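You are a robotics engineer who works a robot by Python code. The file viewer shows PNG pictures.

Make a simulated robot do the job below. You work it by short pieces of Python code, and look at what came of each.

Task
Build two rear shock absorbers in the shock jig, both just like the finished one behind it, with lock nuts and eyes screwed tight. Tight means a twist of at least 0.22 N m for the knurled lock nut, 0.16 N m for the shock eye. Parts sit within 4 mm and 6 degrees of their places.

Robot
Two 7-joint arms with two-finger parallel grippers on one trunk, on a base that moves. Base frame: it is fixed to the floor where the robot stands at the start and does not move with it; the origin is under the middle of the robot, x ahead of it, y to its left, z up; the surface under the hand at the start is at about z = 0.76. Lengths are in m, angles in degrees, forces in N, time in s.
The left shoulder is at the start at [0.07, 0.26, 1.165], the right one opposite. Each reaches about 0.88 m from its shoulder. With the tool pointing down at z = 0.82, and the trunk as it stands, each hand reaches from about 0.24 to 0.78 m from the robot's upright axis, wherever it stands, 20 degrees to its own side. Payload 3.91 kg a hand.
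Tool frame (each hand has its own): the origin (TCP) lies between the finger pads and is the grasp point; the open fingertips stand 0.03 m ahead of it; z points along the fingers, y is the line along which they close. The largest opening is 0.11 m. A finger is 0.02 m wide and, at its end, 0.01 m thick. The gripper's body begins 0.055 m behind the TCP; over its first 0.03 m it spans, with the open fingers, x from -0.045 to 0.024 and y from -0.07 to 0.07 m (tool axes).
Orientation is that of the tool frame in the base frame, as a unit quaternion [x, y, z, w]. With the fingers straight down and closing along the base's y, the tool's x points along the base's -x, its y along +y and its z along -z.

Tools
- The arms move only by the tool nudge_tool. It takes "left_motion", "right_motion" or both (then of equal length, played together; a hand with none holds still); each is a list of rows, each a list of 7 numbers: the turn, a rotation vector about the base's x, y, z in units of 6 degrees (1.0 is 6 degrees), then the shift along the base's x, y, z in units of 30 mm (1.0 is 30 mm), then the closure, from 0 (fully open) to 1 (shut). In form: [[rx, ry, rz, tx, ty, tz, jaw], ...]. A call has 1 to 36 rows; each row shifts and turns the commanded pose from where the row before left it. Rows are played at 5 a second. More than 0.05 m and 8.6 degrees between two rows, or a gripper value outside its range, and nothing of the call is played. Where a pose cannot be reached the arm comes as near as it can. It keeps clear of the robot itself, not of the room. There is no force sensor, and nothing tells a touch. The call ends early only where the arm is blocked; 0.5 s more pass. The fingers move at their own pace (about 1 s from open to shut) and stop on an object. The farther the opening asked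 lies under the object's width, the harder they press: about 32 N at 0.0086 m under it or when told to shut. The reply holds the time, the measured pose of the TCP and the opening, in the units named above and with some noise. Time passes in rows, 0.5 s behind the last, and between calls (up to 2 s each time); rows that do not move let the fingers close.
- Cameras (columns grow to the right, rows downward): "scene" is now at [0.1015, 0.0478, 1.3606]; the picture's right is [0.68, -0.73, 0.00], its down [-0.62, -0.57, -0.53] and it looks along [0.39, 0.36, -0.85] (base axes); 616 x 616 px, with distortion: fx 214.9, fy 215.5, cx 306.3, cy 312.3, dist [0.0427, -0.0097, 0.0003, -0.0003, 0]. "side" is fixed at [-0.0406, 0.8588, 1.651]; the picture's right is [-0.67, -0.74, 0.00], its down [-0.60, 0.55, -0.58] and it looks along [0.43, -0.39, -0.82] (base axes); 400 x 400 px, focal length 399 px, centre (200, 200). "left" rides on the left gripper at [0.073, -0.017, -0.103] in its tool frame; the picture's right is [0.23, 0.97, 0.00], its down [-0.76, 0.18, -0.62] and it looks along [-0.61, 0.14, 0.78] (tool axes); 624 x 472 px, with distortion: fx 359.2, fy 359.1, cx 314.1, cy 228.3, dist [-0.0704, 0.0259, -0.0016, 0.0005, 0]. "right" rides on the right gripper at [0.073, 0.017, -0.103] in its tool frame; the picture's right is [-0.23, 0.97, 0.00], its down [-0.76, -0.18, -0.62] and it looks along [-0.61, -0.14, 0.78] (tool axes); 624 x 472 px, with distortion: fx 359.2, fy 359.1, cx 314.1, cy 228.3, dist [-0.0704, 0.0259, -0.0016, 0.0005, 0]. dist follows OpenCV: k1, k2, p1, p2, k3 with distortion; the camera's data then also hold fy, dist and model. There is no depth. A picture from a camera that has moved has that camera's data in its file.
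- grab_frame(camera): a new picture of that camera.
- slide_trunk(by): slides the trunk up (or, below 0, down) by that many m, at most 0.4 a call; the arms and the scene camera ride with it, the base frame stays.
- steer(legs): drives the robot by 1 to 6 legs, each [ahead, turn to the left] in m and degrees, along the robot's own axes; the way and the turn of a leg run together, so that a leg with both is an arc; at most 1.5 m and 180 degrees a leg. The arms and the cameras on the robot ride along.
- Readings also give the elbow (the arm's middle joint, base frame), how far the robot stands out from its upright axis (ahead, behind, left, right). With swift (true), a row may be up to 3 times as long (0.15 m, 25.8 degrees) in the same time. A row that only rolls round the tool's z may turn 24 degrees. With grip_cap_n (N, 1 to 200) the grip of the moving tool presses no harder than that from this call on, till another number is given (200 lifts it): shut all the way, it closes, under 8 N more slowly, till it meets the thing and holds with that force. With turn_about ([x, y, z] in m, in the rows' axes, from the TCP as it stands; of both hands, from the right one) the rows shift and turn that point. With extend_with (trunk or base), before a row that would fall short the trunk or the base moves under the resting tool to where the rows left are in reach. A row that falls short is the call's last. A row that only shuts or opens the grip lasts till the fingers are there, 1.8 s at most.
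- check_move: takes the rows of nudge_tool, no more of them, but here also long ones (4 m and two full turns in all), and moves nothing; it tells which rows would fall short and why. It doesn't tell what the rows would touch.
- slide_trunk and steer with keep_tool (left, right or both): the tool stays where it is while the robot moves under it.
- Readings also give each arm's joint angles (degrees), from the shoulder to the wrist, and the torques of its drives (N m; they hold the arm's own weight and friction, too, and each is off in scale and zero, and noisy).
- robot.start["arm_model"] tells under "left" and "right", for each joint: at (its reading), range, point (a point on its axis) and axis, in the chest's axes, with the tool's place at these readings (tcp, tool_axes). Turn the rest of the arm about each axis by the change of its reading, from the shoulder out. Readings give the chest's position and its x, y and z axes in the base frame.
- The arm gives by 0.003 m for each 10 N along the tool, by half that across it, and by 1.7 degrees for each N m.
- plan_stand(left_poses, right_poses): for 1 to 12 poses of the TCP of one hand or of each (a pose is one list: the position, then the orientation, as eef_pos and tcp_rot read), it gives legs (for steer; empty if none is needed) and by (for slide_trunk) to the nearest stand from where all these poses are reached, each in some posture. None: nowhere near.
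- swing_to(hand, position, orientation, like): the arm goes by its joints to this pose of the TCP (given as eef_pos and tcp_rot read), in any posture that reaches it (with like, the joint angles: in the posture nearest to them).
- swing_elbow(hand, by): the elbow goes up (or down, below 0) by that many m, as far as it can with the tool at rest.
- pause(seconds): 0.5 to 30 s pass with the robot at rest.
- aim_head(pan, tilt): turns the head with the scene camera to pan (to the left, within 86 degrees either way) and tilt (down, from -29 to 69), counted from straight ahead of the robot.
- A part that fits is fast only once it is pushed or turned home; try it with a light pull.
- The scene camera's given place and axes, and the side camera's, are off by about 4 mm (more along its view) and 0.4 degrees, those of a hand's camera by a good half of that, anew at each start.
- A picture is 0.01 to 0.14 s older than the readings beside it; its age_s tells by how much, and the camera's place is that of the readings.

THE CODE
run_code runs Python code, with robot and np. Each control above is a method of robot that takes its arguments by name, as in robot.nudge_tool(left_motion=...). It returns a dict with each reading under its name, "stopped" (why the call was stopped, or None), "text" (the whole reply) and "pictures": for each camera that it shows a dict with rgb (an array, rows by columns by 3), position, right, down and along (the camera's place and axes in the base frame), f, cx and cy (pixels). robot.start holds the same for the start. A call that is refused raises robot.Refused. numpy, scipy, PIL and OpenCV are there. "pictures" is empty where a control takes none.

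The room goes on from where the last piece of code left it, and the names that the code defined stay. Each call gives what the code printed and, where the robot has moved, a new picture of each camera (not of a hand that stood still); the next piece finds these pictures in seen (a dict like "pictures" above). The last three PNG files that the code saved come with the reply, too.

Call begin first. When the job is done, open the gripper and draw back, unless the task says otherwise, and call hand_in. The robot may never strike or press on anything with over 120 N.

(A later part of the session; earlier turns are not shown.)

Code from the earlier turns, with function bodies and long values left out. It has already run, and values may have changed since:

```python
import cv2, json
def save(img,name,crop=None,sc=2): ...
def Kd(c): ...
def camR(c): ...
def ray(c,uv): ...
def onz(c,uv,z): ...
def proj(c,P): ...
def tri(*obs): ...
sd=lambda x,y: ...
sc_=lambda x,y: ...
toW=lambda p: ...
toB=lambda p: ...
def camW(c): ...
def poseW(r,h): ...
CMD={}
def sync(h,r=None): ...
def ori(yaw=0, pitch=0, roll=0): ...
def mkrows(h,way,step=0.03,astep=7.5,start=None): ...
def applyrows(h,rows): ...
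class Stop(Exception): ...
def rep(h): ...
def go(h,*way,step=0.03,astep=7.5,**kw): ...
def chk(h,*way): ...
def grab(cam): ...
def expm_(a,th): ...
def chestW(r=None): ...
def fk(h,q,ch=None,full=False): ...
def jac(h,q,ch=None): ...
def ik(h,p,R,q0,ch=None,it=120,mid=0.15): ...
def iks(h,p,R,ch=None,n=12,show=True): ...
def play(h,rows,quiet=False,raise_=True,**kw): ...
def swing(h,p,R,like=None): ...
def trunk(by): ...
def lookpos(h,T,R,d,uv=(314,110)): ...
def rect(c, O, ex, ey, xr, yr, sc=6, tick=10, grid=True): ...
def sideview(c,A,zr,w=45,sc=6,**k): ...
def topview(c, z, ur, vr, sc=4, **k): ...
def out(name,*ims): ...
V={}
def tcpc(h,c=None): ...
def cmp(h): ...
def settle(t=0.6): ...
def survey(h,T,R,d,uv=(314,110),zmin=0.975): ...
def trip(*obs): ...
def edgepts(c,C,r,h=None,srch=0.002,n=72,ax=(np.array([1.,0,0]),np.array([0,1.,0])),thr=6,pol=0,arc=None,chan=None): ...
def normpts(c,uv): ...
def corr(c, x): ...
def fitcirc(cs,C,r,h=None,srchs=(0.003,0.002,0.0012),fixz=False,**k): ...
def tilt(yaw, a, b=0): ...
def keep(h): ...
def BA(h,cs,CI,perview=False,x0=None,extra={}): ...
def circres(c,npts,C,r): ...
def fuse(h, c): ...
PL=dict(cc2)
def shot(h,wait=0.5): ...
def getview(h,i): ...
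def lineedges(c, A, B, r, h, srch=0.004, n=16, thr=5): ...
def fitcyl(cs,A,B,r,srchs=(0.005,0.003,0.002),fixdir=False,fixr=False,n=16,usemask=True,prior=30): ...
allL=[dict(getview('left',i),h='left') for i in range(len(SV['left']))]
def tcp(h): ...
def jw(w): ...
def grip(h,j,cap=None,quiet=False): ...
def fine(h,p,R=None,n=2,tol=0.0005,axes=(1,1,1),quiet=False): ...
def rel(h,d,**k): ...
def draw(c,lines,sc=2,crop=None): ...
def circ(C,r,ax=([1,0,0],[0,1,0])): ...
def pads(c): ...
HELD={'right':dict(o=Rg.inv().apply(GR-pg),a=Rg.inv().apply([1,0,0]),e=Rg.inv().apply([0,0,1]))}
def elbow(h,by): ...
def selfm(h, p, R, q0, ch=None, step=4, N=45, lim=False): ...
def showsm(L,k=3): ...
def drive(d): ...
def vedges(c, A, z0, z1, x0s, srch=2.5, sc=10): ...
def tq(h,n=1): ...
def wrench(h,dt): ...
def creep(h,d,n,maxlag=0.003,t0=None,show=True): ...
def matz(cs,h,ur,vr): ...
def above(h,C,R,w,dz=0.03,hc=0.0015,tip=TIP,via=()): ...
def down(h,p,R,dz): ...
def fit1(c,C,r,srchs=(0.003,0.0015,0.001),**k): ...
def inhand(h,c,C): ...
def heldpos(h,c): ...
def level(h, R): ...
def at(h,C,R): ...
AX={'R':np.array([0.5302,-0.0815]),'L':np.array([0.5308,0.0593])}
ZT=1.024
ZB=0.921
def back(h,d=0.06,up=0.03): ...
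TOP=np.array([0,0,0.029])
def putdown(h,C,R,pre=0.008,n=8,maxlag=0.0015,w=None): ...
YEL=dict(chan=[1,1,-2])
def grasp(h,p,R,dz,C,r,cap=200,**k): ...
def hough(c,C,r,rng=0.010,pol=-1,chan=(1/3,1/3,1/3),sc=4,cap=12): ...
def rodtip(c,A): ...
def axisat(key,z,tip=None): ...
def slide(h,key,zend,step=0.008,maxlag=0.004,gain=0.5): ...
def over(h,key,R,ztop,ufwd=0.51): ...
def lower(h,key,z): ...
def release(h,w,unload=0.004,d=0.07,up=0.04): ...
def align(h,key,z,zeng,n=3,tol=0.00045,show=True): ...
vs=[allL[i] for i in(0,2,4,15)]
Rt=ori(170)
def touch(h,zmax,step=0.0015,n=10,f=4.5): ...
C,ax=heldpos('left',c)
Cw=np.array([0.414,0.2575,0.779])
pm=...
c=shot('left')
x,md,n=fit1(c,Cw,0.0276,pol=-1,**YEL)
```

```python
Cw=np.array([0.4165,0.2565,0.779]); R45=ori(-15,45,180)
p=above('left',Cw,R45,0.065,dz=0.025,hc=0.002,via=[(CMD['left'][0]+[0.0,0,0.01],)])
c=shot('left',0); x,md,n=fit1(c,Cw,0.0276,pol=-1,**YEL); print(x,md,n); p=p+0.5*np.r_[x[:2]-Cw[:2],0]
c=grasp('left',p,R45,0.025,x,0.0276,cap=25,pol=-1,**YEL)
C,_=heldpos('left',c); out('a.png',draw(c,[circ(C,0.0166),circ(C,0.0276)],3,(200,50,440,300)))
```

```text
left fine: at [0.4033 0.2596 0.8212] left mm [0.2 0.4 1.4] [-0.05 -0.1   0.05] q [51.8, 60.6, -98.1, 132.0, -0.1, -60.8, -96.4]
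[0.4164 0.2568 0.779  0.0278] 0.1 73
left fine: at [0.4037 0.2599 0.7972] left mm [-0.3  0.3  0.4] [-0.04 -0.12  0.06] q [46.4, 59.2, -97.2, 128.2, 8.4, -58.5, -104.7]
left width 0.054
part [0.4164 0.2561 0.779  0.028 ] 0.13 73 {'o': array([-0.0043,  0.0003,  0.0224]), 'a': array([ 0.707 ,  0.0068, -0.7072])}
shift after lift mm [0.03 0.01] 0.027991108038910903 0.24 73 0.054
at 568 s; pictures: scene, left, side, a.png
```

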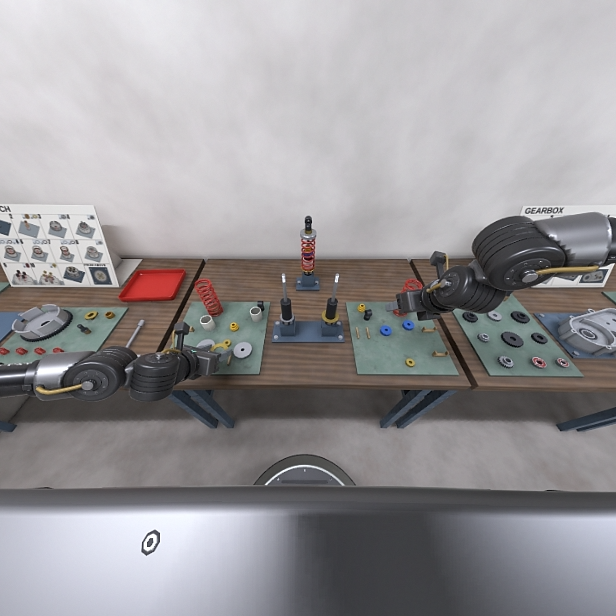

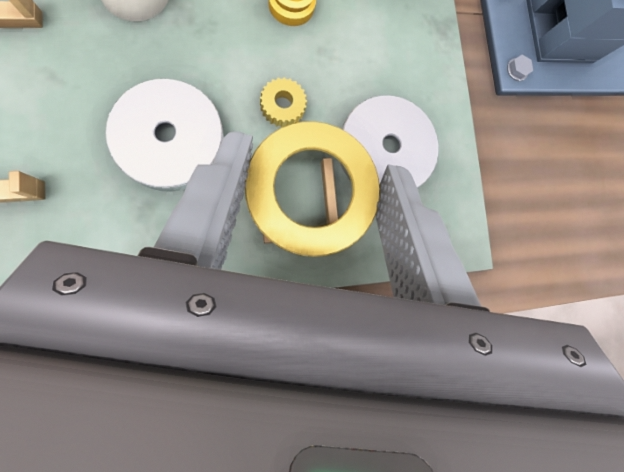

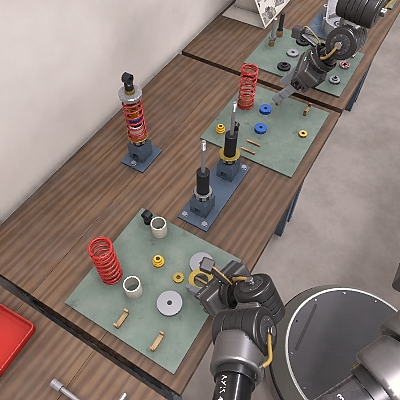

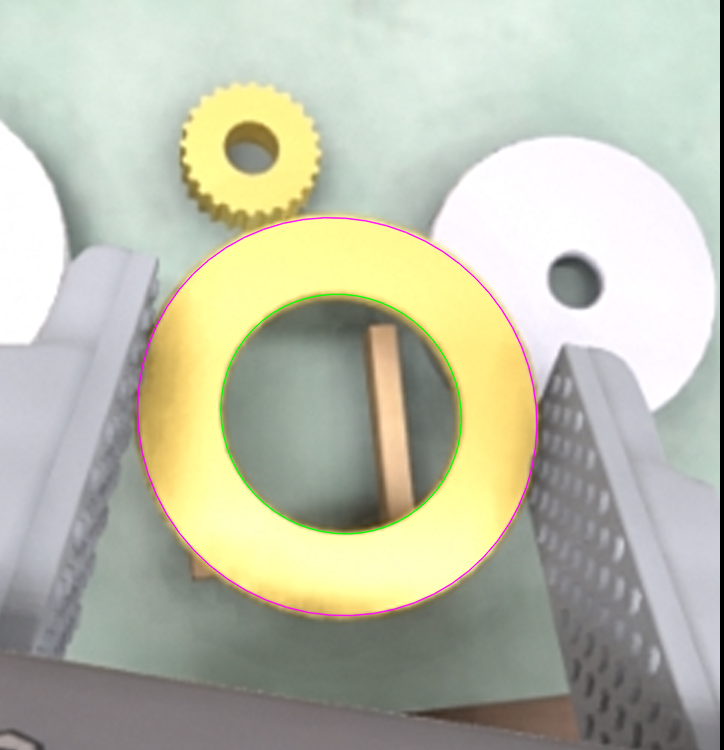

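```python
Rw=level('left',ori(-15,45,180))
go('left',([0.46,0.24,0.90],),step=0.02,quiet=True)
over('left','L',Rw,1.055)
c=shot('left',0); C,_=heldpos('left',c); xt=rodtip(c,AX['L']); print(xt,C); AX['L']=xt[0][:2].copy()
lower('left','L',0.932); c,xt=align('left','L',0.930,ZB); C,_=heldpos('left',c)
out('a.png',draw(c,[circ(C,0.0166),circ(xt,xt[3]),circ(np.r_[axisat('L',ZB)+xt[:2]-AX['L'],ZB],0.0157)],4,(200,0,440,280)))
```

```text
left fine: at [0.5211 0.0625 1.0731] left mm [-2.6 -0.1  0.8] [ 0.04 -0.    0.06] q [116.3, 14.5, -107.0, 119.6, -68.3, -27.8, 0.2]
(array([0.5313, 0.0573, 1.024 , 0.0042]), 0.17, 56) [0.5333 0.0587 1.0542]
align 0 tip [0.531  0.0561 1.024  0.004 ] 0.13 73 held [0.5302 0.0584 0.9328] e mm [ 0.66 -0.88 -2.76]
align 1 tip [0.5295 0.0566 1.024  0.004 ] 0.17 73 held [0.529  0.0574 0.9306] e mm [ 0.8   0.74 -0.65]
align 2 tip [0.5287 0.0569 1.024  0.0039] 0.17 73 held [0.5286 0.0582 0.9299] e mm [0.63 0.11 0.15]
align 3 tip [0.5301 0.0572 1.024  0.004 ] 0.14 72 held [0.5308 0.0599 0.9302] e mm [-0.18 -1.36 -0.24]
at 583 s; pictures: scene, left, side, a.png
```

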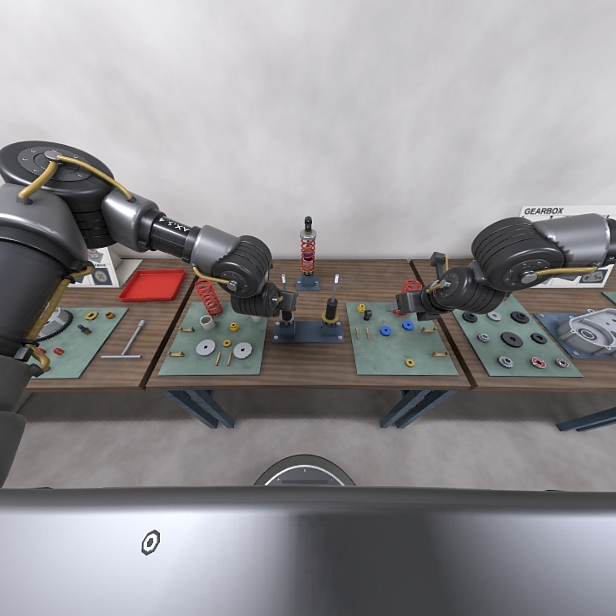

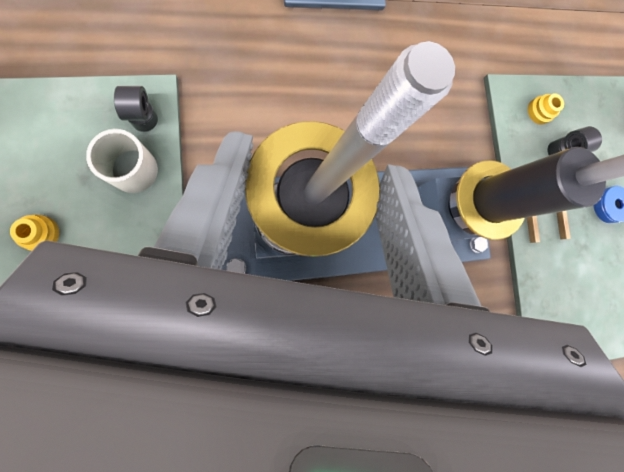

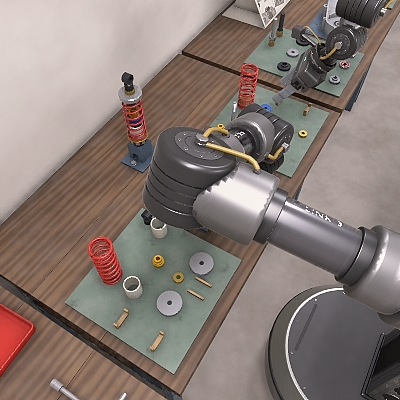

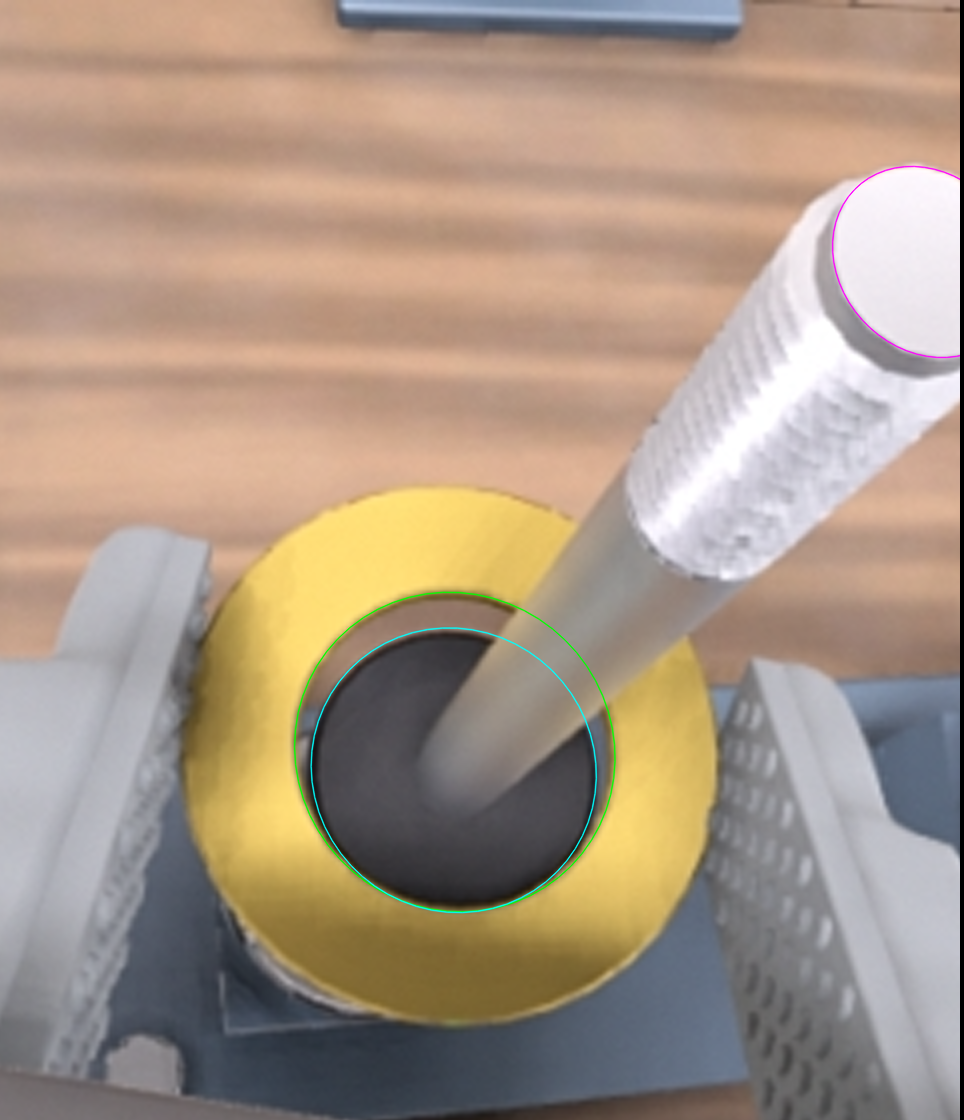

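```python
def align(h,key,z,zeng,n=4,tol=0.0005,show=True,gain=0.55):
    tips=[]
    for i in range(n+1):
        c=shot(h); C,ax=heldpos(h,c); xt,md,k=rodtip(c,AX[key])
        if md>0.45 or abs(xt[3]-0.004)>0.0006: print('bad tip fit',xt,md,k); return c,xt
        tips.append(xt[:2]); AX[key]=np.mean(tips+[AX[key]]*(i==0),0)
        e=np.r_[xt[:2]-C[:2]+axisat(key,zeng)-AX[key],z-C[2]]
        if show: print('align',i,'tip',xt,md,k,'held',C,'e mm',np.round(e*1e3,2))
        if np.abs(e[:2]).max()<tol or i==n: break
        rel(h,[e[0]*gain,e[1]*gain,min(e[2]*0.3,0.0003)],quiet=True)
    return c,xt
c,xt=align('left','L',0.928,ZB)
ok=creep('left',[0,0,-0.0025],5,maxlag=0.003)
if ok: ok=slide('left','L',0.858)
if ok: touch('left',0.8735,f=4)
c=shot('left',0); print(heldpos('left',c))
```

```text
align 0 tip [0.5301 0.0571 1.024  0.004 ] 0.15 72 held [0.5307 0.0599 0.9302] e mm [-0.23 -1.48 -2.24]
align 1 tip [0.5312 0.0565 1.024  0.004 ] 0.14 73 held [0.532  0.0582 0.9301] e mm [-0.68 -0.36 -2.1 ]
align 2 tip [0.5298 0.057  1.024  0.0039] 0.15 73 held [0.5304 0.0579 0.9278] e mm [-0.37  0.31  0.2 ]
0 p [0.5181 0.0633 0.9455] lag [ 0.  -1.7 -1.3] F [-0.5 -2.2  1.1] w 0.054
1 p [0.5163 0.0632 0.943 ] lag [ 1.9 -1.5 -1.3] F [ 2.4 -0.7 -0.2] w 0.054
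2 p [0.5174 0.0629 0.9403] lag [ 0.7 -1.2 -1.1] F [-0.5 -1.8  1.5] w 0.054
3 p [0.5186 0.0608 0.9381] lag [-0.4  0.9 -1.4] F [ 1.  -3.7  0.2] w 0.054
4 p [0.5183 0.0613 0.9352] lag [-0.2  0.4 -1. ] F [-0.6 -0.3  0.6] w 0.054
slid to [0.5296 0.0589 0.859 ] F [ 1.2 -2.9 -0.7]
[0.5177 0.0625 0.8768] 0.8 [ 0.1  0.6 -0.1]
[0.5182 0.0628 0.8749] 1.2 [ 0.3  0.5 -1. ]
[0.5185 0.0625 0.8744] 0.2 [ 1.8  1.6 -1.4]
[0.5185 0.0623 0.8726] 0.5 [ 1.5  1.5 -0.1]
[0.5181 0.0624 0.8722] -0.6 [ 1.3  2.6 -1.6]
[0.5182 0.0625 0.872 ] -1.9 [-1.8  2.2  4.1]
(array([0.5305, 0.0589, 0.8532]), array([-0.0023, -0.0015,  1.    ]))
at 596 s; pictures: scene, left, side
```

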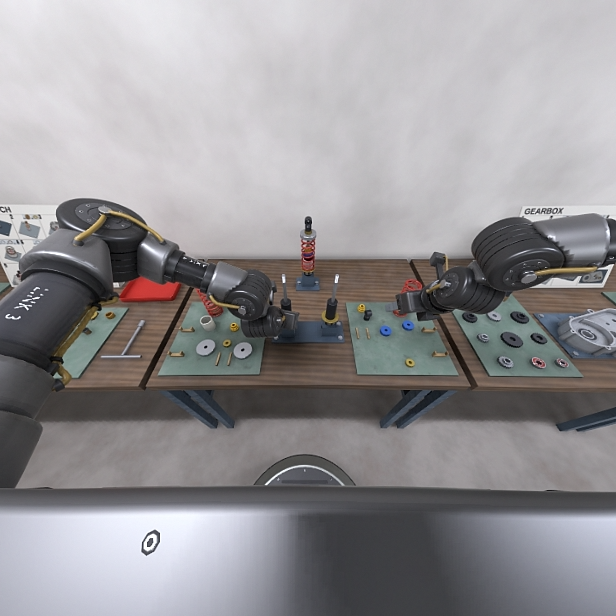

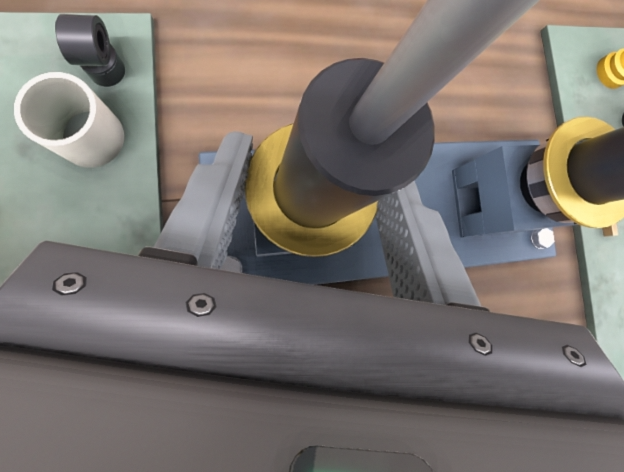

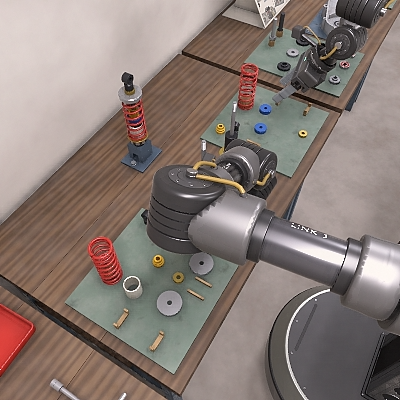

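```python
release('left',0.072,0.002,0.08,0.04)
def unwrap(c,C,r,z0,z1,sc=8,span=60):
    d=c['position'][:2]-np.array(C[:2]); a0=np.arctan2(d[1],d[0]); th=a0+np.radians(np.arange(-span,span,np.degrees(1/sc/(r*1e3)))); zs=np.arange(z1,z0,-1e-3/sc)
    T,Z=np.meshgrid(th,zs); P=np.stack([C[0]+r*np.cos(T),C[1]+r*np.sin(T),Z],-1); uv=proj(c,P.reshape(-1,3)).reshape(*T.shape,2).astype('f4')
    return cv2.remap(np.asarray(c['rgb']),uv[...,0],uv[...,1],cv2.INTER_CUBIC)
def hp(im):
    g=im.astype('f4').mean(2); g=g/cv2.GaussianBlur(g,(0,0),20); return np.repeat(np.clip(128+(g-1)*3000,0,255)[...,None],3,2).astype('u1')
Rv=ori(-10,60,180); U=[]
for key in('slv2','slv1'):
    p=lookpos('left',PL[key][:3]-[0,0,0.02],Rv,0.16,(314,110)); p[2]=max(p[2],0.84); p[0]=min(p[0],PL[key][0]-0.065); print(p)
    go('left',(np.r_[p[:2],0.89],Rv,0),(p,Rv),step=0.02,astep=4); c=shot('left'); V[key]=c; rel('left',[0,0,0.04],quiet=True)
    U.append(unwrap(c,PL[key],0.0192,0.765,0.813))
U.append(unwrap(allL[16],[0.5242,0.1946],0.0192,0.765,0.813))
out('a.png',*U); out('b.png',*[hp(u) for u in U])
out('c.png',sideview(V['slv2'],PL['slv2'],(740,840),35,7),sideview(V['slv1'],PL['slv1'],(740,840),35,7))
```

```text
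[0.5214 0.1827 0.84  ]
left p [0.5232 0.1831 0.8427] err mm [1.8 0.4 2.7] rot err [ 0.1  0.3 -0.2] w 0.1098 q [82.9, 31.6, -141.1, 115.3, 34.4, -67.1, -86.5]
[0.4843 0.3445 0.84  ]
left p [0.4835 0.3448 0.8396] err mm [-0.8  0.2 -0.4] rot err [ 0.1  0.3 -0.2] w 0.1098 q [68.8, 63.9, -123.7, 119.1, 32.1, -43.2, -106.4]
at 609 s; pictures: scene, left, side, a.png, b.png, c.png
```

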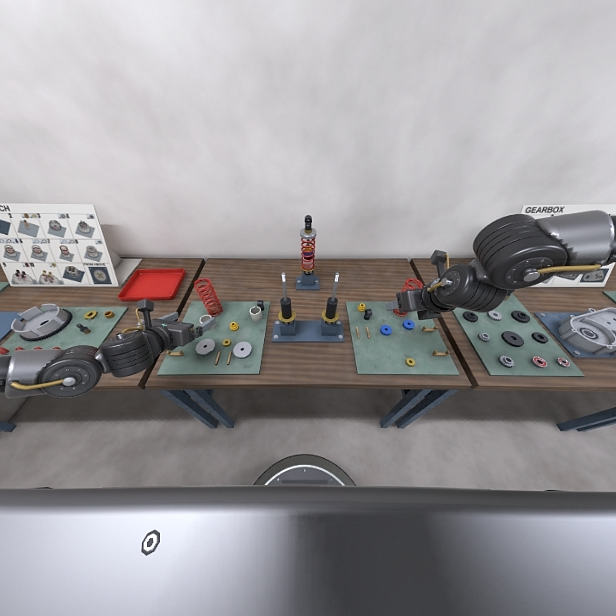

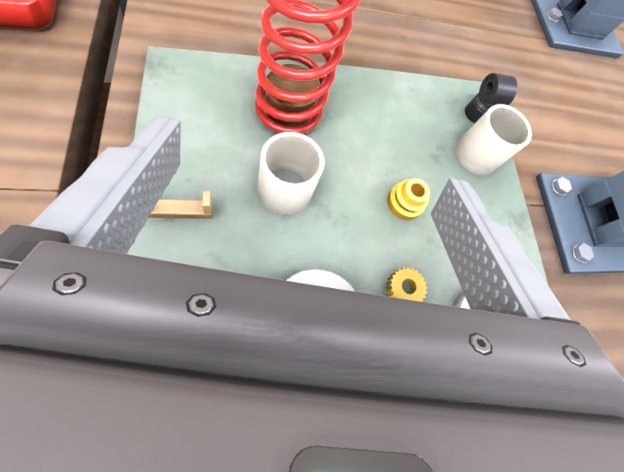

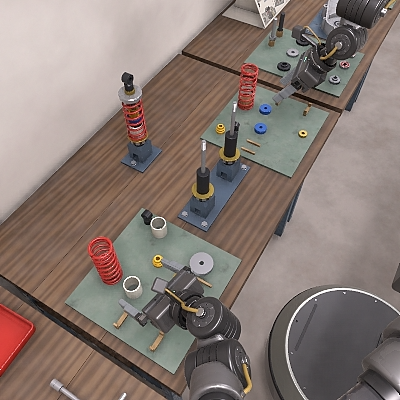

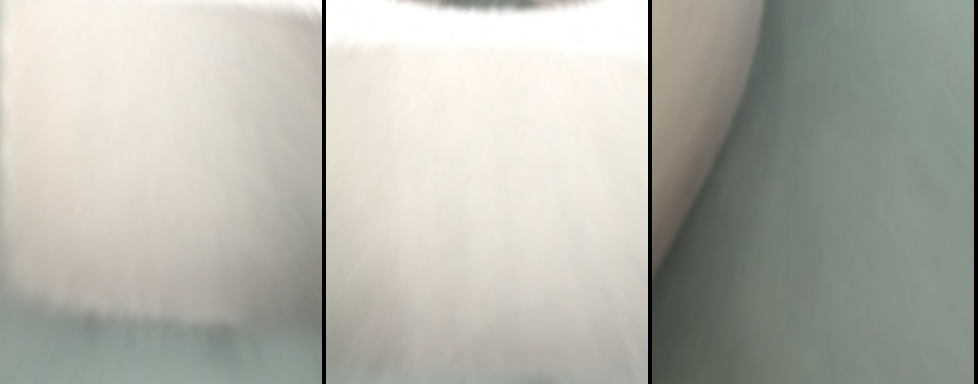

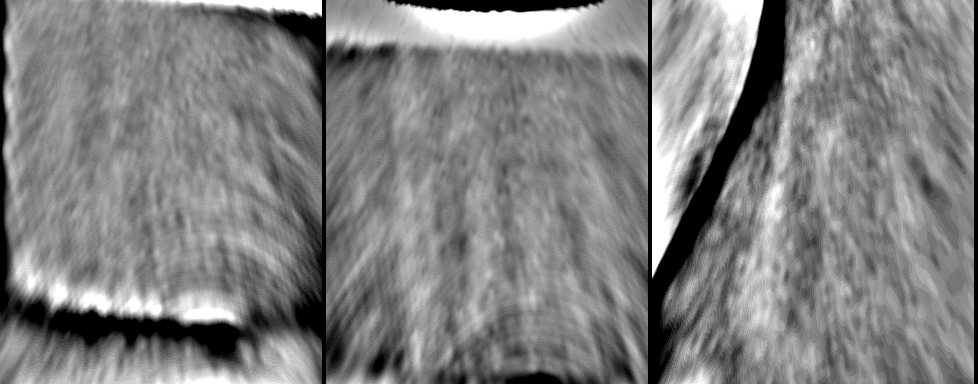

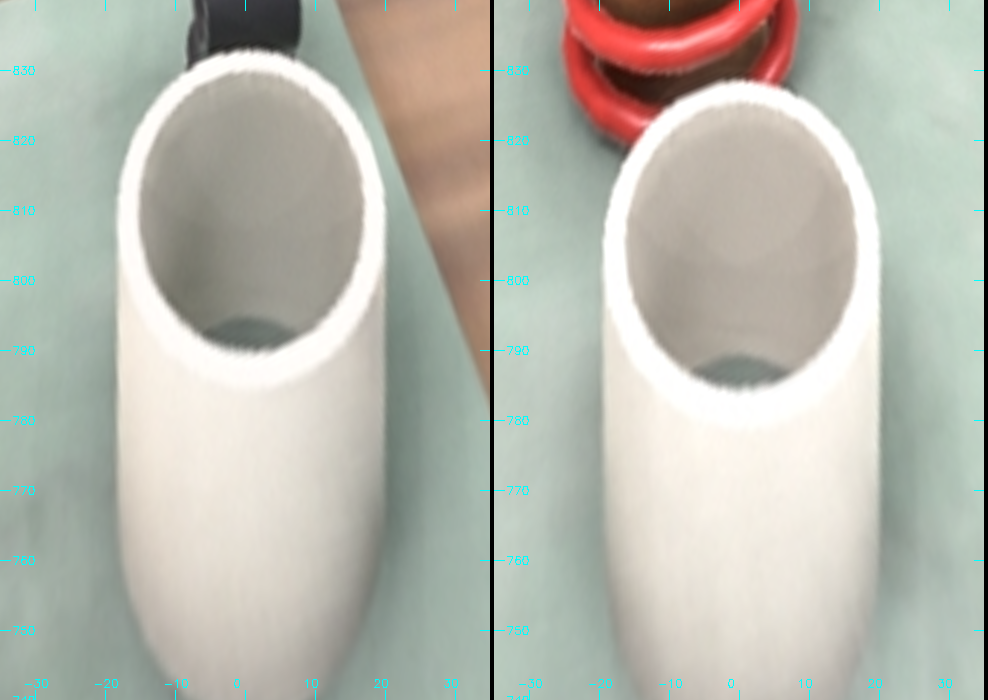

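```python
R45=ori(-10,45,180); Cc=PL['slv1']
p=above('left',Cc,R45,0.054,dz=0.035,hc=0.016)
c=shot('left',0); x,md,n=fit1(c,Cc,0.0192,srchs=(0.002,0.001),pol=-1); print(x,md,n); p=p+0.5*np.r_[x[:2]-Cc[:2],0]
c=grasp('left',p,R45,0.035,x,0.0165,cap=20,pol=1,srchs=(0.0015,0.001))
C,_=heldpos('left',c); a=draw(c,[circ(C,0.0165),circ(C-[0,0,0.042],0.0165)],3,(200,50,440,300))
Rw=level('left',ori(-15,45,180))
over('left','R',Rw,1.082)
c=shot('left',0); C,_=heldpos('left',c); xt=rodtip(c,AX['R']); print(xt,C)
out('a.png',a,draw(c,[circ(C,0.0165),circ(C-[0,0,0.042],0.0165),circ(xt[0],xt[0][3])],3,(200,50,440,300)))
```

```text
left fine: at [0.5356 0.3421 0.8467] left mm [ 0.5  0.4 -0.1] [-0.07  0.16 -0.06] q [85.1, 58.0, -119.7, 111.8, -15.6, -38.7, -69.8]
[0.5484 0.3405 0.8099 0.0193] 0.1 68
left fine: at [0.5361 0.3409 0.8123] left mm [-0.5  1.7 -0.8] [-0.03  0.05  0.06] q [82.0, 56.0, -122.4, 108.6, -9.0, -38.5, -72.7]
left width 0.0373
part [0.5488 0.3394 0.8099 0.0163] 0.08 73 {'o': array([0.0076, 0.0002, 0.0107]), 'a': array([ 0.7048,  0.006 , -0.7094])}
shift after lift mm [-0.02  0.  ] 0.01627869095821636 0.07 73 0.0373
left fine: at [ 0.519  -0.0805  1.0848] left mm [-1.4 -0.8 -0.6] [ 0.03  0.16 -0.05] q [120.4, -7.5, -107.2, 100.1, -66.7, -18.9, 4.6]
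(array([ 0.5397, -0.0938,  1.024 ,  0.0041]), 0.05, 37) [ 0.5314 -0.0841  1.0826]
at 631 s; pictures: scene, left, side, a.png
```

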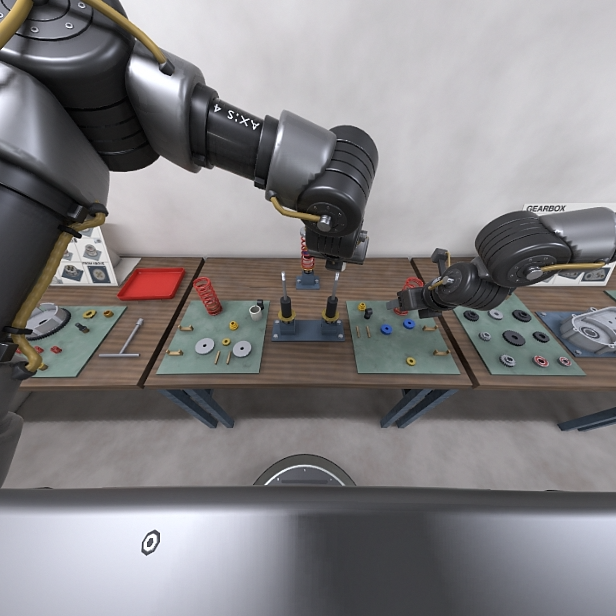

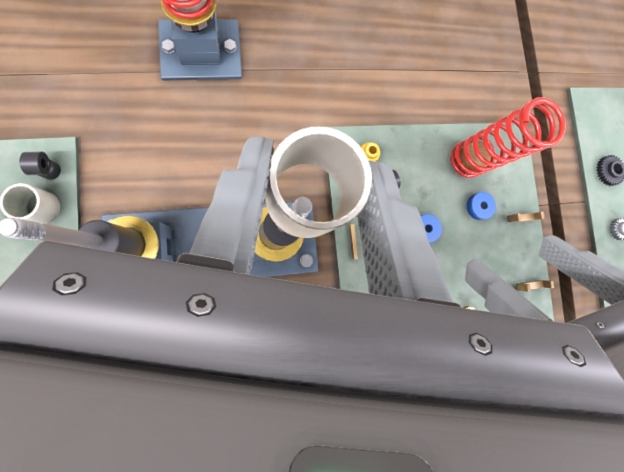

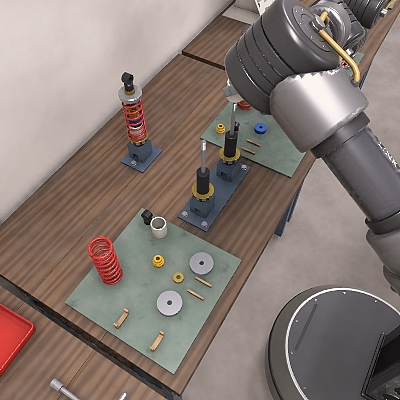

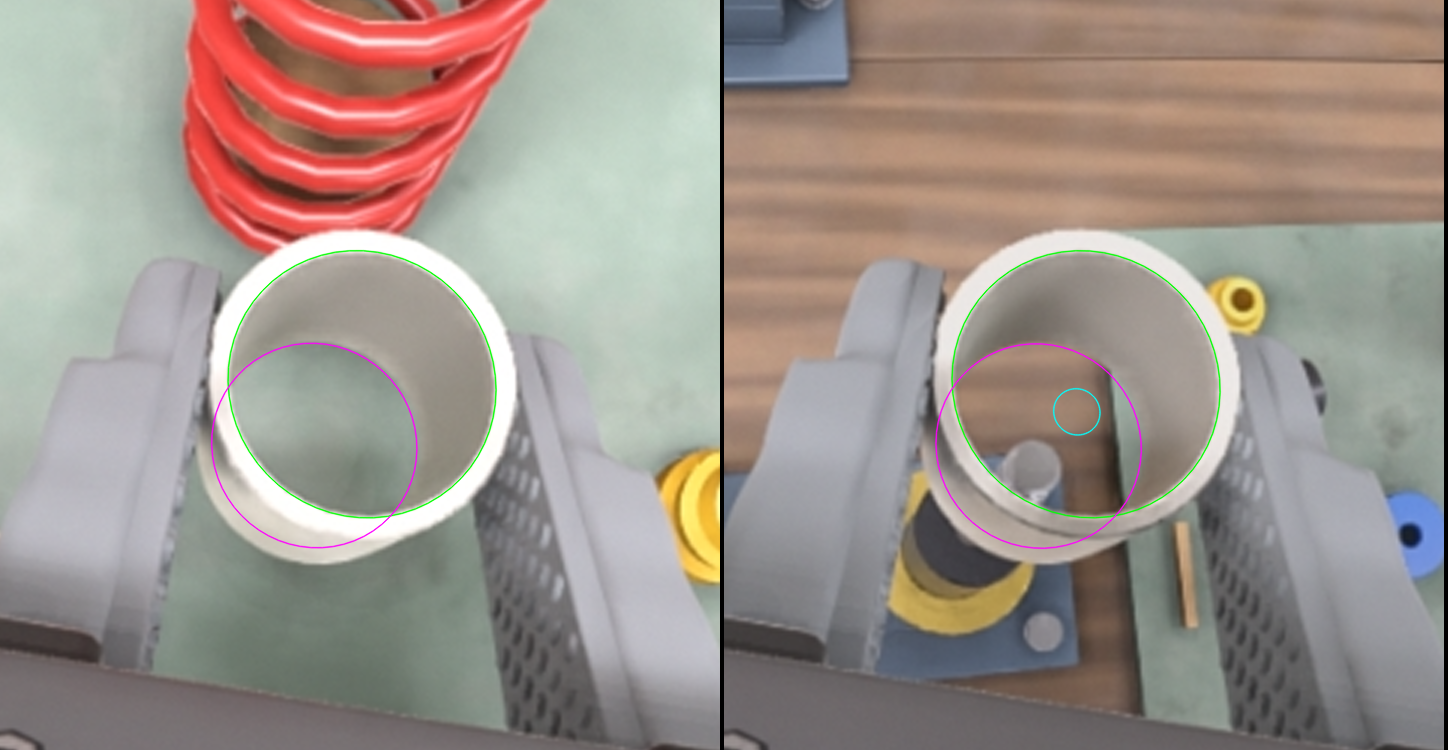

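```python
def hough2(c,C,r,rng=0.008,sc=4,cap=8):
    m=rng*1e3+r*1e3+2; im=rect(c,C[:3],[1,0,0],[0,1,0],(-m,m),(-m,m),sc,grid=False).astype('f4'); im=cv2.GaussianBlur(im,(0,0),1.0)
    gy,gx=np.gradient(im,axis=(0,1)); gy=-gy; N=im.shape[0]; b=int((r*1e3+2)*sc); S_=np.zeros((N-2*b,N-2*b))
    for t in np.linspace(0,2*np.pi,48,endpoint=False):
        g=np.minimum(np.linalg.norm(gx*np.cos(t)+gy*np.sin(t),axis=2)*sc,cap); dj=int(round(r*1e3*sc*np.cos(t))); di=-int(round(r*1e3*sc*np.sin(t)))
        S_+=g[b+di:N-b+di,b+dj:N-b+dj]
    i,j=np.unravel_index(np.argmax(cv2.GaussianBlur(S_,(0,0),1)),S_.shape); return np.array(C[:3])+[(-m+(j+b)/sc)/1e3,(m-(i+b)/sc)/1e3,0],float(S_.max()/48)
def rodtip(c,A):
    best=None
    for P,pol in((hough(c,np.r_[A[:2],ZT],0.004,0.008)[0],-1),(hough2(c,np.r_[A[:2],ZT],0.004)[0],0)):
        try: x,md,n=fit1(c,P,0.004,srchs=(0.0007,0.0005),pol=pol)
        except Exception as e: continue
        sc=n/73-md*0.5-abs(x[3]-0.004)*500
        if best is None or sc>best[0]+0.05: best=(sc,x,md,n)
    return best[1:]
print(rodtip(c,AX['R']))
lower('left','R',0.970); c=shot('left'); C,_=heldpos('left',c); xt=rodtip(c,AX['R']); print(xt,C)
out('a.png',draw(c,[circ(C,0.0165),circ(C-[0,0,0.042],0.0165),circ(xt[0],xt[0][3]),circ(np.r_[axisat('R',ZB,xt[0]),ZB],0.0157)],4,(220,30,440,280)))
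```

```text
(array([ 0.5306, -0.0858,  1.024 ,  0.0043]), 0.19, 67)
(array([ 0.5304, -0.0853,  1.024 ,  0.004 ]), 0.12, 68) [ 0.5297 -0.0846  0.9694]
at 634 s; pictures: scene, left, side, a.png
```

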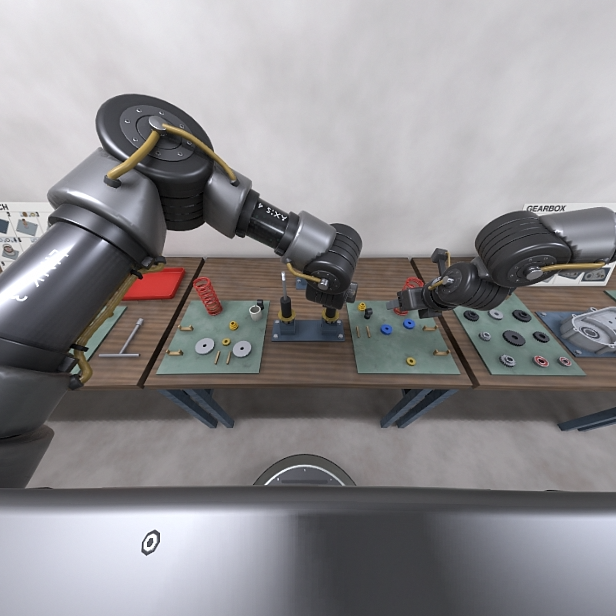

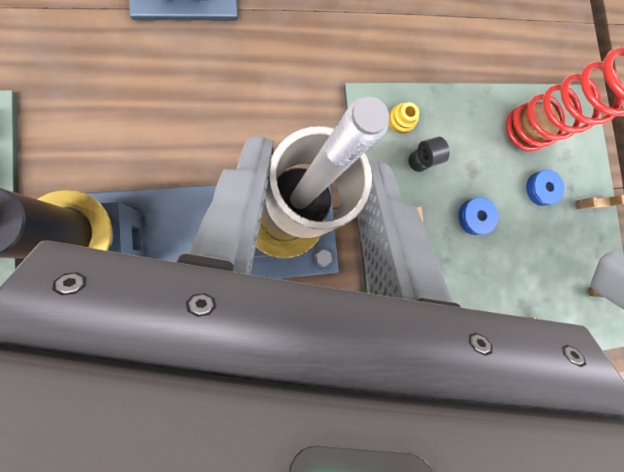

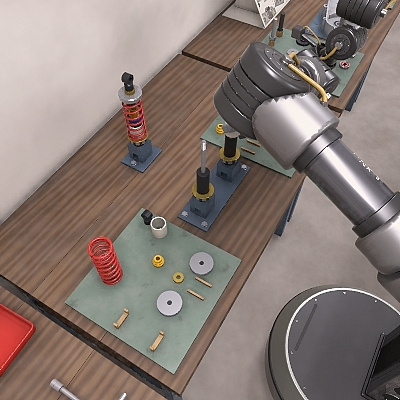

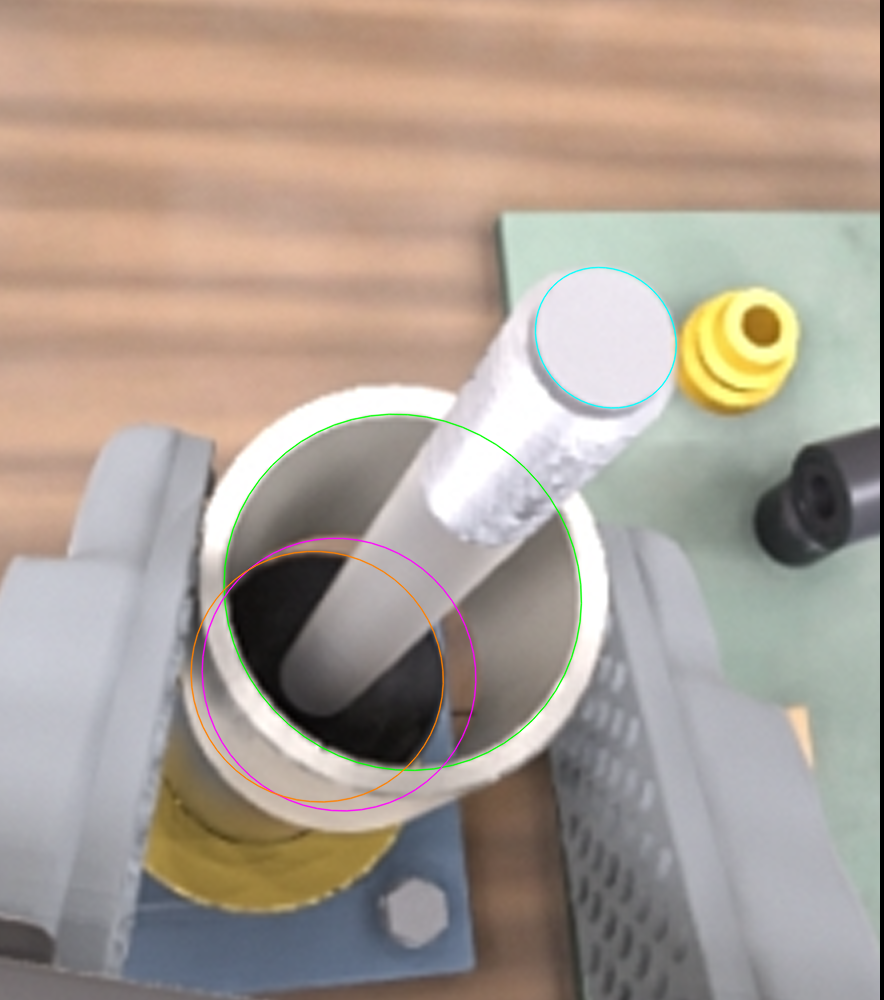

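```python
c,xt=align('left','R',0.967,ZB)
ok=creep('left',[0,0,-0.0025],6,maxlag=0.003)
if ok: ok=slide('left','R',0.900)
if ok: touch('left',0.900,f=4)
c=shot('left',0); print(heldpos('left',c))
```

```text
align 0 tip [ 0.5304 -0.0853  1.024   0.004 ] 0.13 68 held [ 0.5297 -0.0846  0.9695] e mm [ 1.15  1.64 -2.5 ]
align 1 tip [ 0.5302 -0.0858  1.024   0.0039] 0.18 72 held [ 0.529  -0.0834  0.9677] e mm [ 1.65  0.23 -0.69]
align 2 tip [ 0.5302 -0.0856  1.024   0.004 ] 0.18 68 held [ 0.5305 -0.0822  0.9682] e mm [ 0.15 -0.7  -1.17]
align 3 tip [ 0.5302 -0.0856  1.024   0.004 ] 0.14 67 held [ 0.5304 -0.0823  0.9682] e mm [ 0.16 -0.68 -1.17]
align 4 tip [ 0.5298 -0.0851  1.024   0.004 ] 0.14 69 held [ 0.53   -0.0829  0.9682] e mm [ 0.27  0.42 -1.2 ]
0 p [ 0.5179 -0.0798  0.9676] lag [-0.3  0.4  0.3] F [-1.1  3.2  0.3] w 0.0373
1 p [ 0.5175 -0.0806  0.9662] lag [ 0.1  1.3 -0.8] F [0.1 2.7 2.3] w 0.0373
2 p [ 0.5178 -0.0791  0.9617] lag [-0.2 -0.2  1.2] F [-2.6  4.8 -0.3] w 0.0373
3 p [ 0.5178 -0.0801  0.96  ] lag [-0.2  0.7  0.4] F [-1.4  3.9  0.9] w 0.0373
4 p [ 0.5172 -0.0798  0.9586] lag [ 0.4  0.5 -0.7] F [-0.4  5.1 -1.1] w 0.0373
5 p [ 0.5186 -0.0787  0.9554] lag [-1.  -0.6  0. ] F [-0.7  2.6  0.4] w 0.0373
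slid to [ 0.5306 -0.0821  0.9005] F [-2.7  5.4  1.5]
[ 0.5181 -0.0786  0.9025] -2.3 [-1.1  0.8  3.9]
[ 0.5181 -0.0789  0.8999] -1.2 [ 0.6 -2.1  1.6]
[ 0.5186 -0.0783  0.8993] -2.1 [-0.9  2.8  2.6]
[ 0.5183 -0.0785  0.8975] -1.8 [-1.1  3.2  2.8]
[ 0.5184 -0.0781  0.8973] -3.2 [-0.4  3.8  6.8]
(array([ 0.5308, -0.0816,  0.8951]), array([-0.0009, -0.0102,  0.9999]))
at 649 s; pictures: scene, left, side
```

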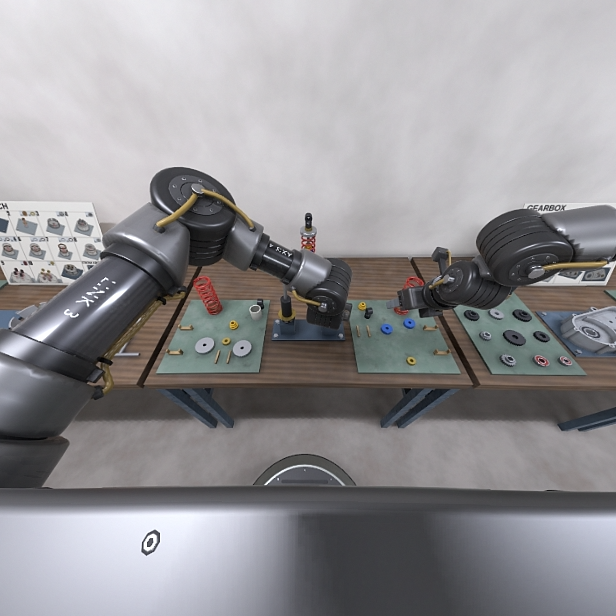

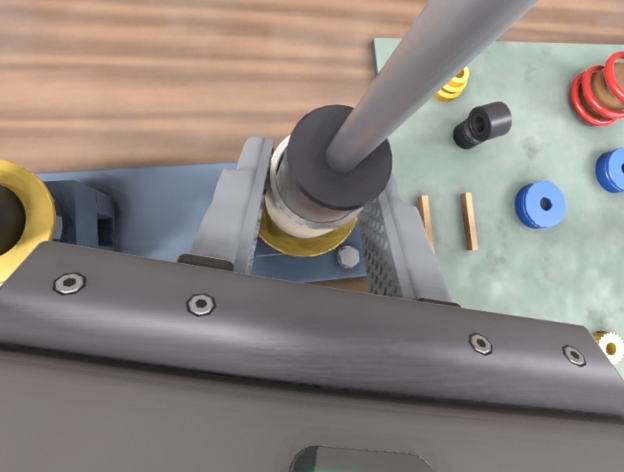

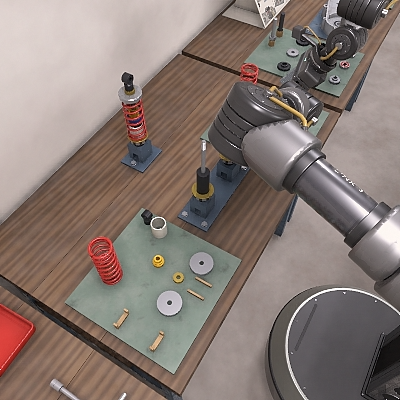

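```python
release('left',0.056,0.002,0.085,0.03)
go('left',([0.435,0.10,0.935],),([0.47,0.19,0.93],ori(-10,45,180)),step=0.02,quiet=True)
Cc=PL['slv2']
p=above('left',Cc,R45,0.054,dz=0.035,hc=0.016)
c=shot('left',0); x,md,n=fit1(c,Cc,0.0192,srchs=(0.002,0.001),pol=-1); print(x,md,n); p=p+0.6*np.r_[x[:2]-Cc[:2],0]
c=grasp('left',p,R45,0.035,x,0.0165,cap=20,pol=1,srchs=(0.0015,0.001))
C,_=heldpos('left',c); a=draw(c,[circ(C,0.0165),circ(C-[0,0,0.042],0.0165)],3,(200,50,440,300))
Rw=level('left',ori(-15,45,180))
over('left','L',Rw,1.082)
c=shot('left',0); C,_=heldpos('left',c); xt=rodtip(c,AX['L']); print(xt,C)
out('a.png',a,draw(c,[circ(C,0.0165),circ(C-[0,0,0.042],0.0165),circ(xt[0],xt[0][3])],3,(200,50,440,300)))
```

```text
left fine: at [0.5733 0.1815 0.847 ] left mm [-0.1 -0.9 -0.4] [-0.04  0.27 -0.29] q [90.9, 29.6, -123.8, 106.3, -31.1, -47.4, -38.4]
[0.5875 0.1774 0.81   0.0198] 0.89 71
left fine: at [0.5741 0.1798 0.8117] left mm [-0.2  0.3 -0.1] [-0.09  0.29  0.21] q [85.7, 29.2, -123.8, 102.3, -24.5, -48.1, -45.3]
left width 0.0373
part [0.5873 0.177  0.81   0.0163] 0.06 73 {'o': array([0.0086, 0.0002, 0.0106]), 'a': array([ 0.7101, -0.0021, -0.7041])}
shift after lift mm [-0.01 -0.  ] 0.016320319151306637 0.07 73 0.0373
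left fine: at [0.5174 0.0611 1.0849] left mm [-0.1 -0.5 -1.5] [-0.34 -0.11  0.06] q [120.8, 13.4, -108.8, 119.7, -66.6, -24.3, 1.0]
(array([0.5299, 0.0564, 1.024 , 0.0042]), 0.16, 68) [0.5305 0.0573 1.0835]
at 678 s; pictures: scene, left, side, a.png
```

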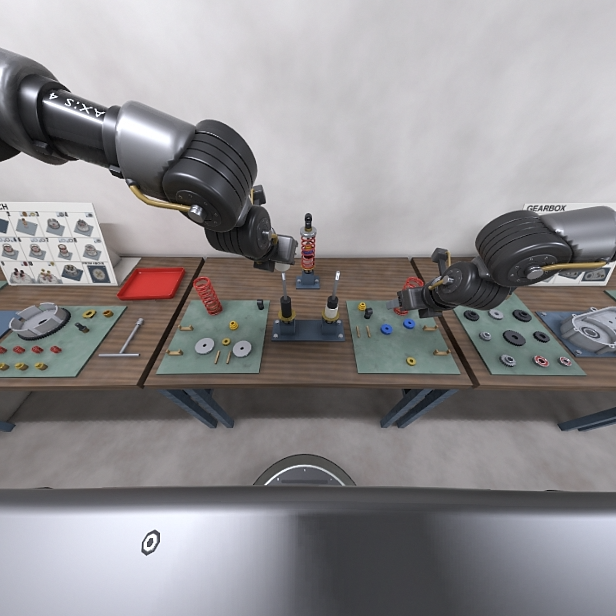

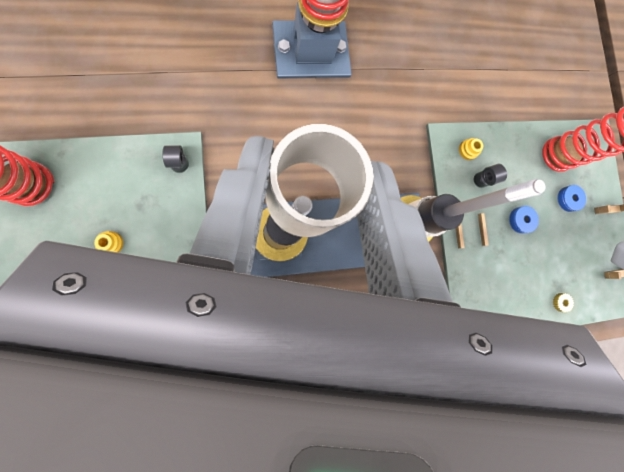

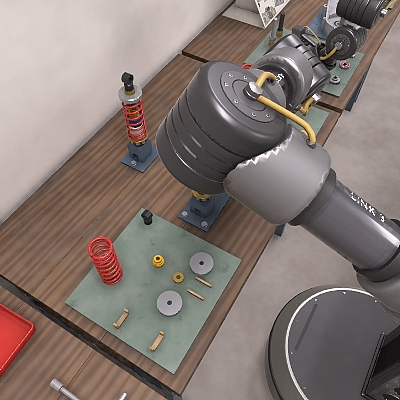

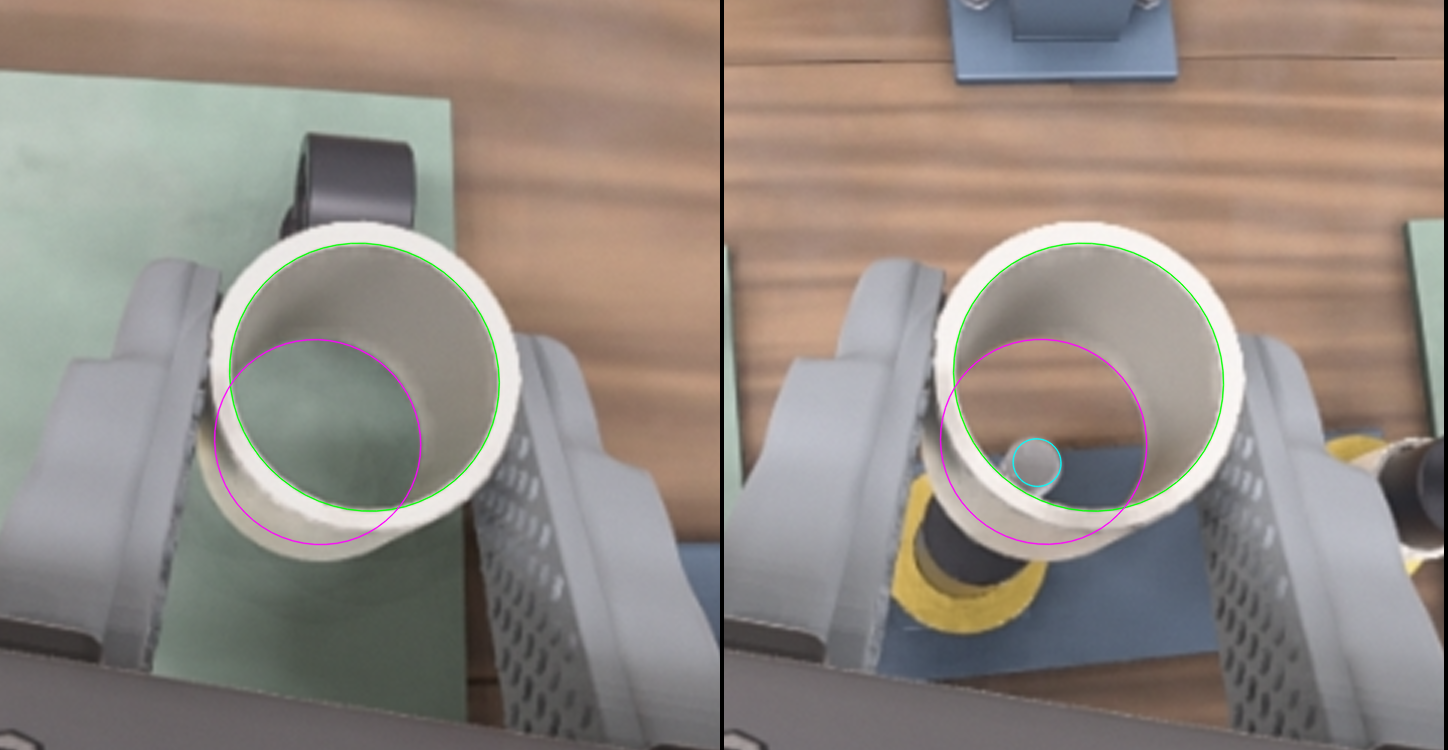

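```python
lower('left','L',0.970); c,xt=align('left','L',0.967,ZB)
ok=creep('left',[0,0,-0.0025],6,maxlag=0.003)
if ok: ok=slide('left','L',0.900)
if ok: touch('left',0.8985,f=4)
c=shot('left',0); print(heldpos('left',c))
```

```text
align 0 tip [0.5295 0.0563 1.024  0.004 ] 0.15 69 held [0.5286 0.0578 0.9713] e mm [ 1.3  -0.03 -4.34]
align 1 tip [0.5303 0.0562 1.024  0.004 ] 0.15 70 held [0.5296 0.0573 0.9687] e mm [ 1.09  0.42 -1.68]
align 2 tip [0.5302 0.0561 1.024  0.004 ] 0.16 70 held [0.5296 0.0573 0.9688] e mm [ 0.94  0.38 -1.78]
align 3 tip [0.5305 0.0566 1.024  0.004 ] 0.18 70 held [0.5312 0.0587 0.9674] e mm [-0.34 -0.5  -0.42]
align 4 tip [0.5305 0.0567 1.024  0.004 ] 0.16 68 held [0.5312 0.0586 0.9675] e mm [-0.36 -0.43 -0.47]
0 p [0.5188 0.062  0.9662] lag [-0.7  0.3  0.2] F [ 0.8 -1.3  1.7] w 0.0373
1 p [0.519  0.0614 0.9641] lag [-0.9  1.  -0.2] F [ 1.2 -1.9  1.6] w 0.0373
2 p [0.5189 0.0616 0.9605] lag [-0.8  0.8  0.9] F [-2.2 -2.6  0.5] w 0.0373
3 p [0.5195 0.0627 0.9585] lag [-1.4 -0.3  0.4] F [ 1.2 -1.9 -0.4] w 0.0373
4 p [0.5187 0.0611 0.9557] lag [-0.6  1.3  0.7] F [1.8 1.2 1.4] w 0.0373
5 p [0.5189 0.0627 0.9531] lag [-0.9 -0.4  0.8] F [ 0.9 -1.9 -1.1] w 0.0373
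slid to [0.5306 0.0582 0.8998] F [ 4.5  0.8 -1.7]
[0.518  0.0619 0.9007] 0.2 [-1.5 -1.  -0.6]
[0.5164 0.0617 0.8987] 0.8 [-2.2 -1.3  1.7]
[0.5181 0.0622 0.8976] 0.3 [-2.7 -2.   3.2]
[0.5184 0.062  0.8957] 0.8 [-0.9 -1.1  0.9]
[0.5183 0.062  0.8957] -0.7 [-2.5  0.6  5.9]
(array([0.5314, 0.0582, 0.8942]), array([ 0.0048, -0.0083,  1.    ]))
at 695 s; pictures: scene, left, side
```

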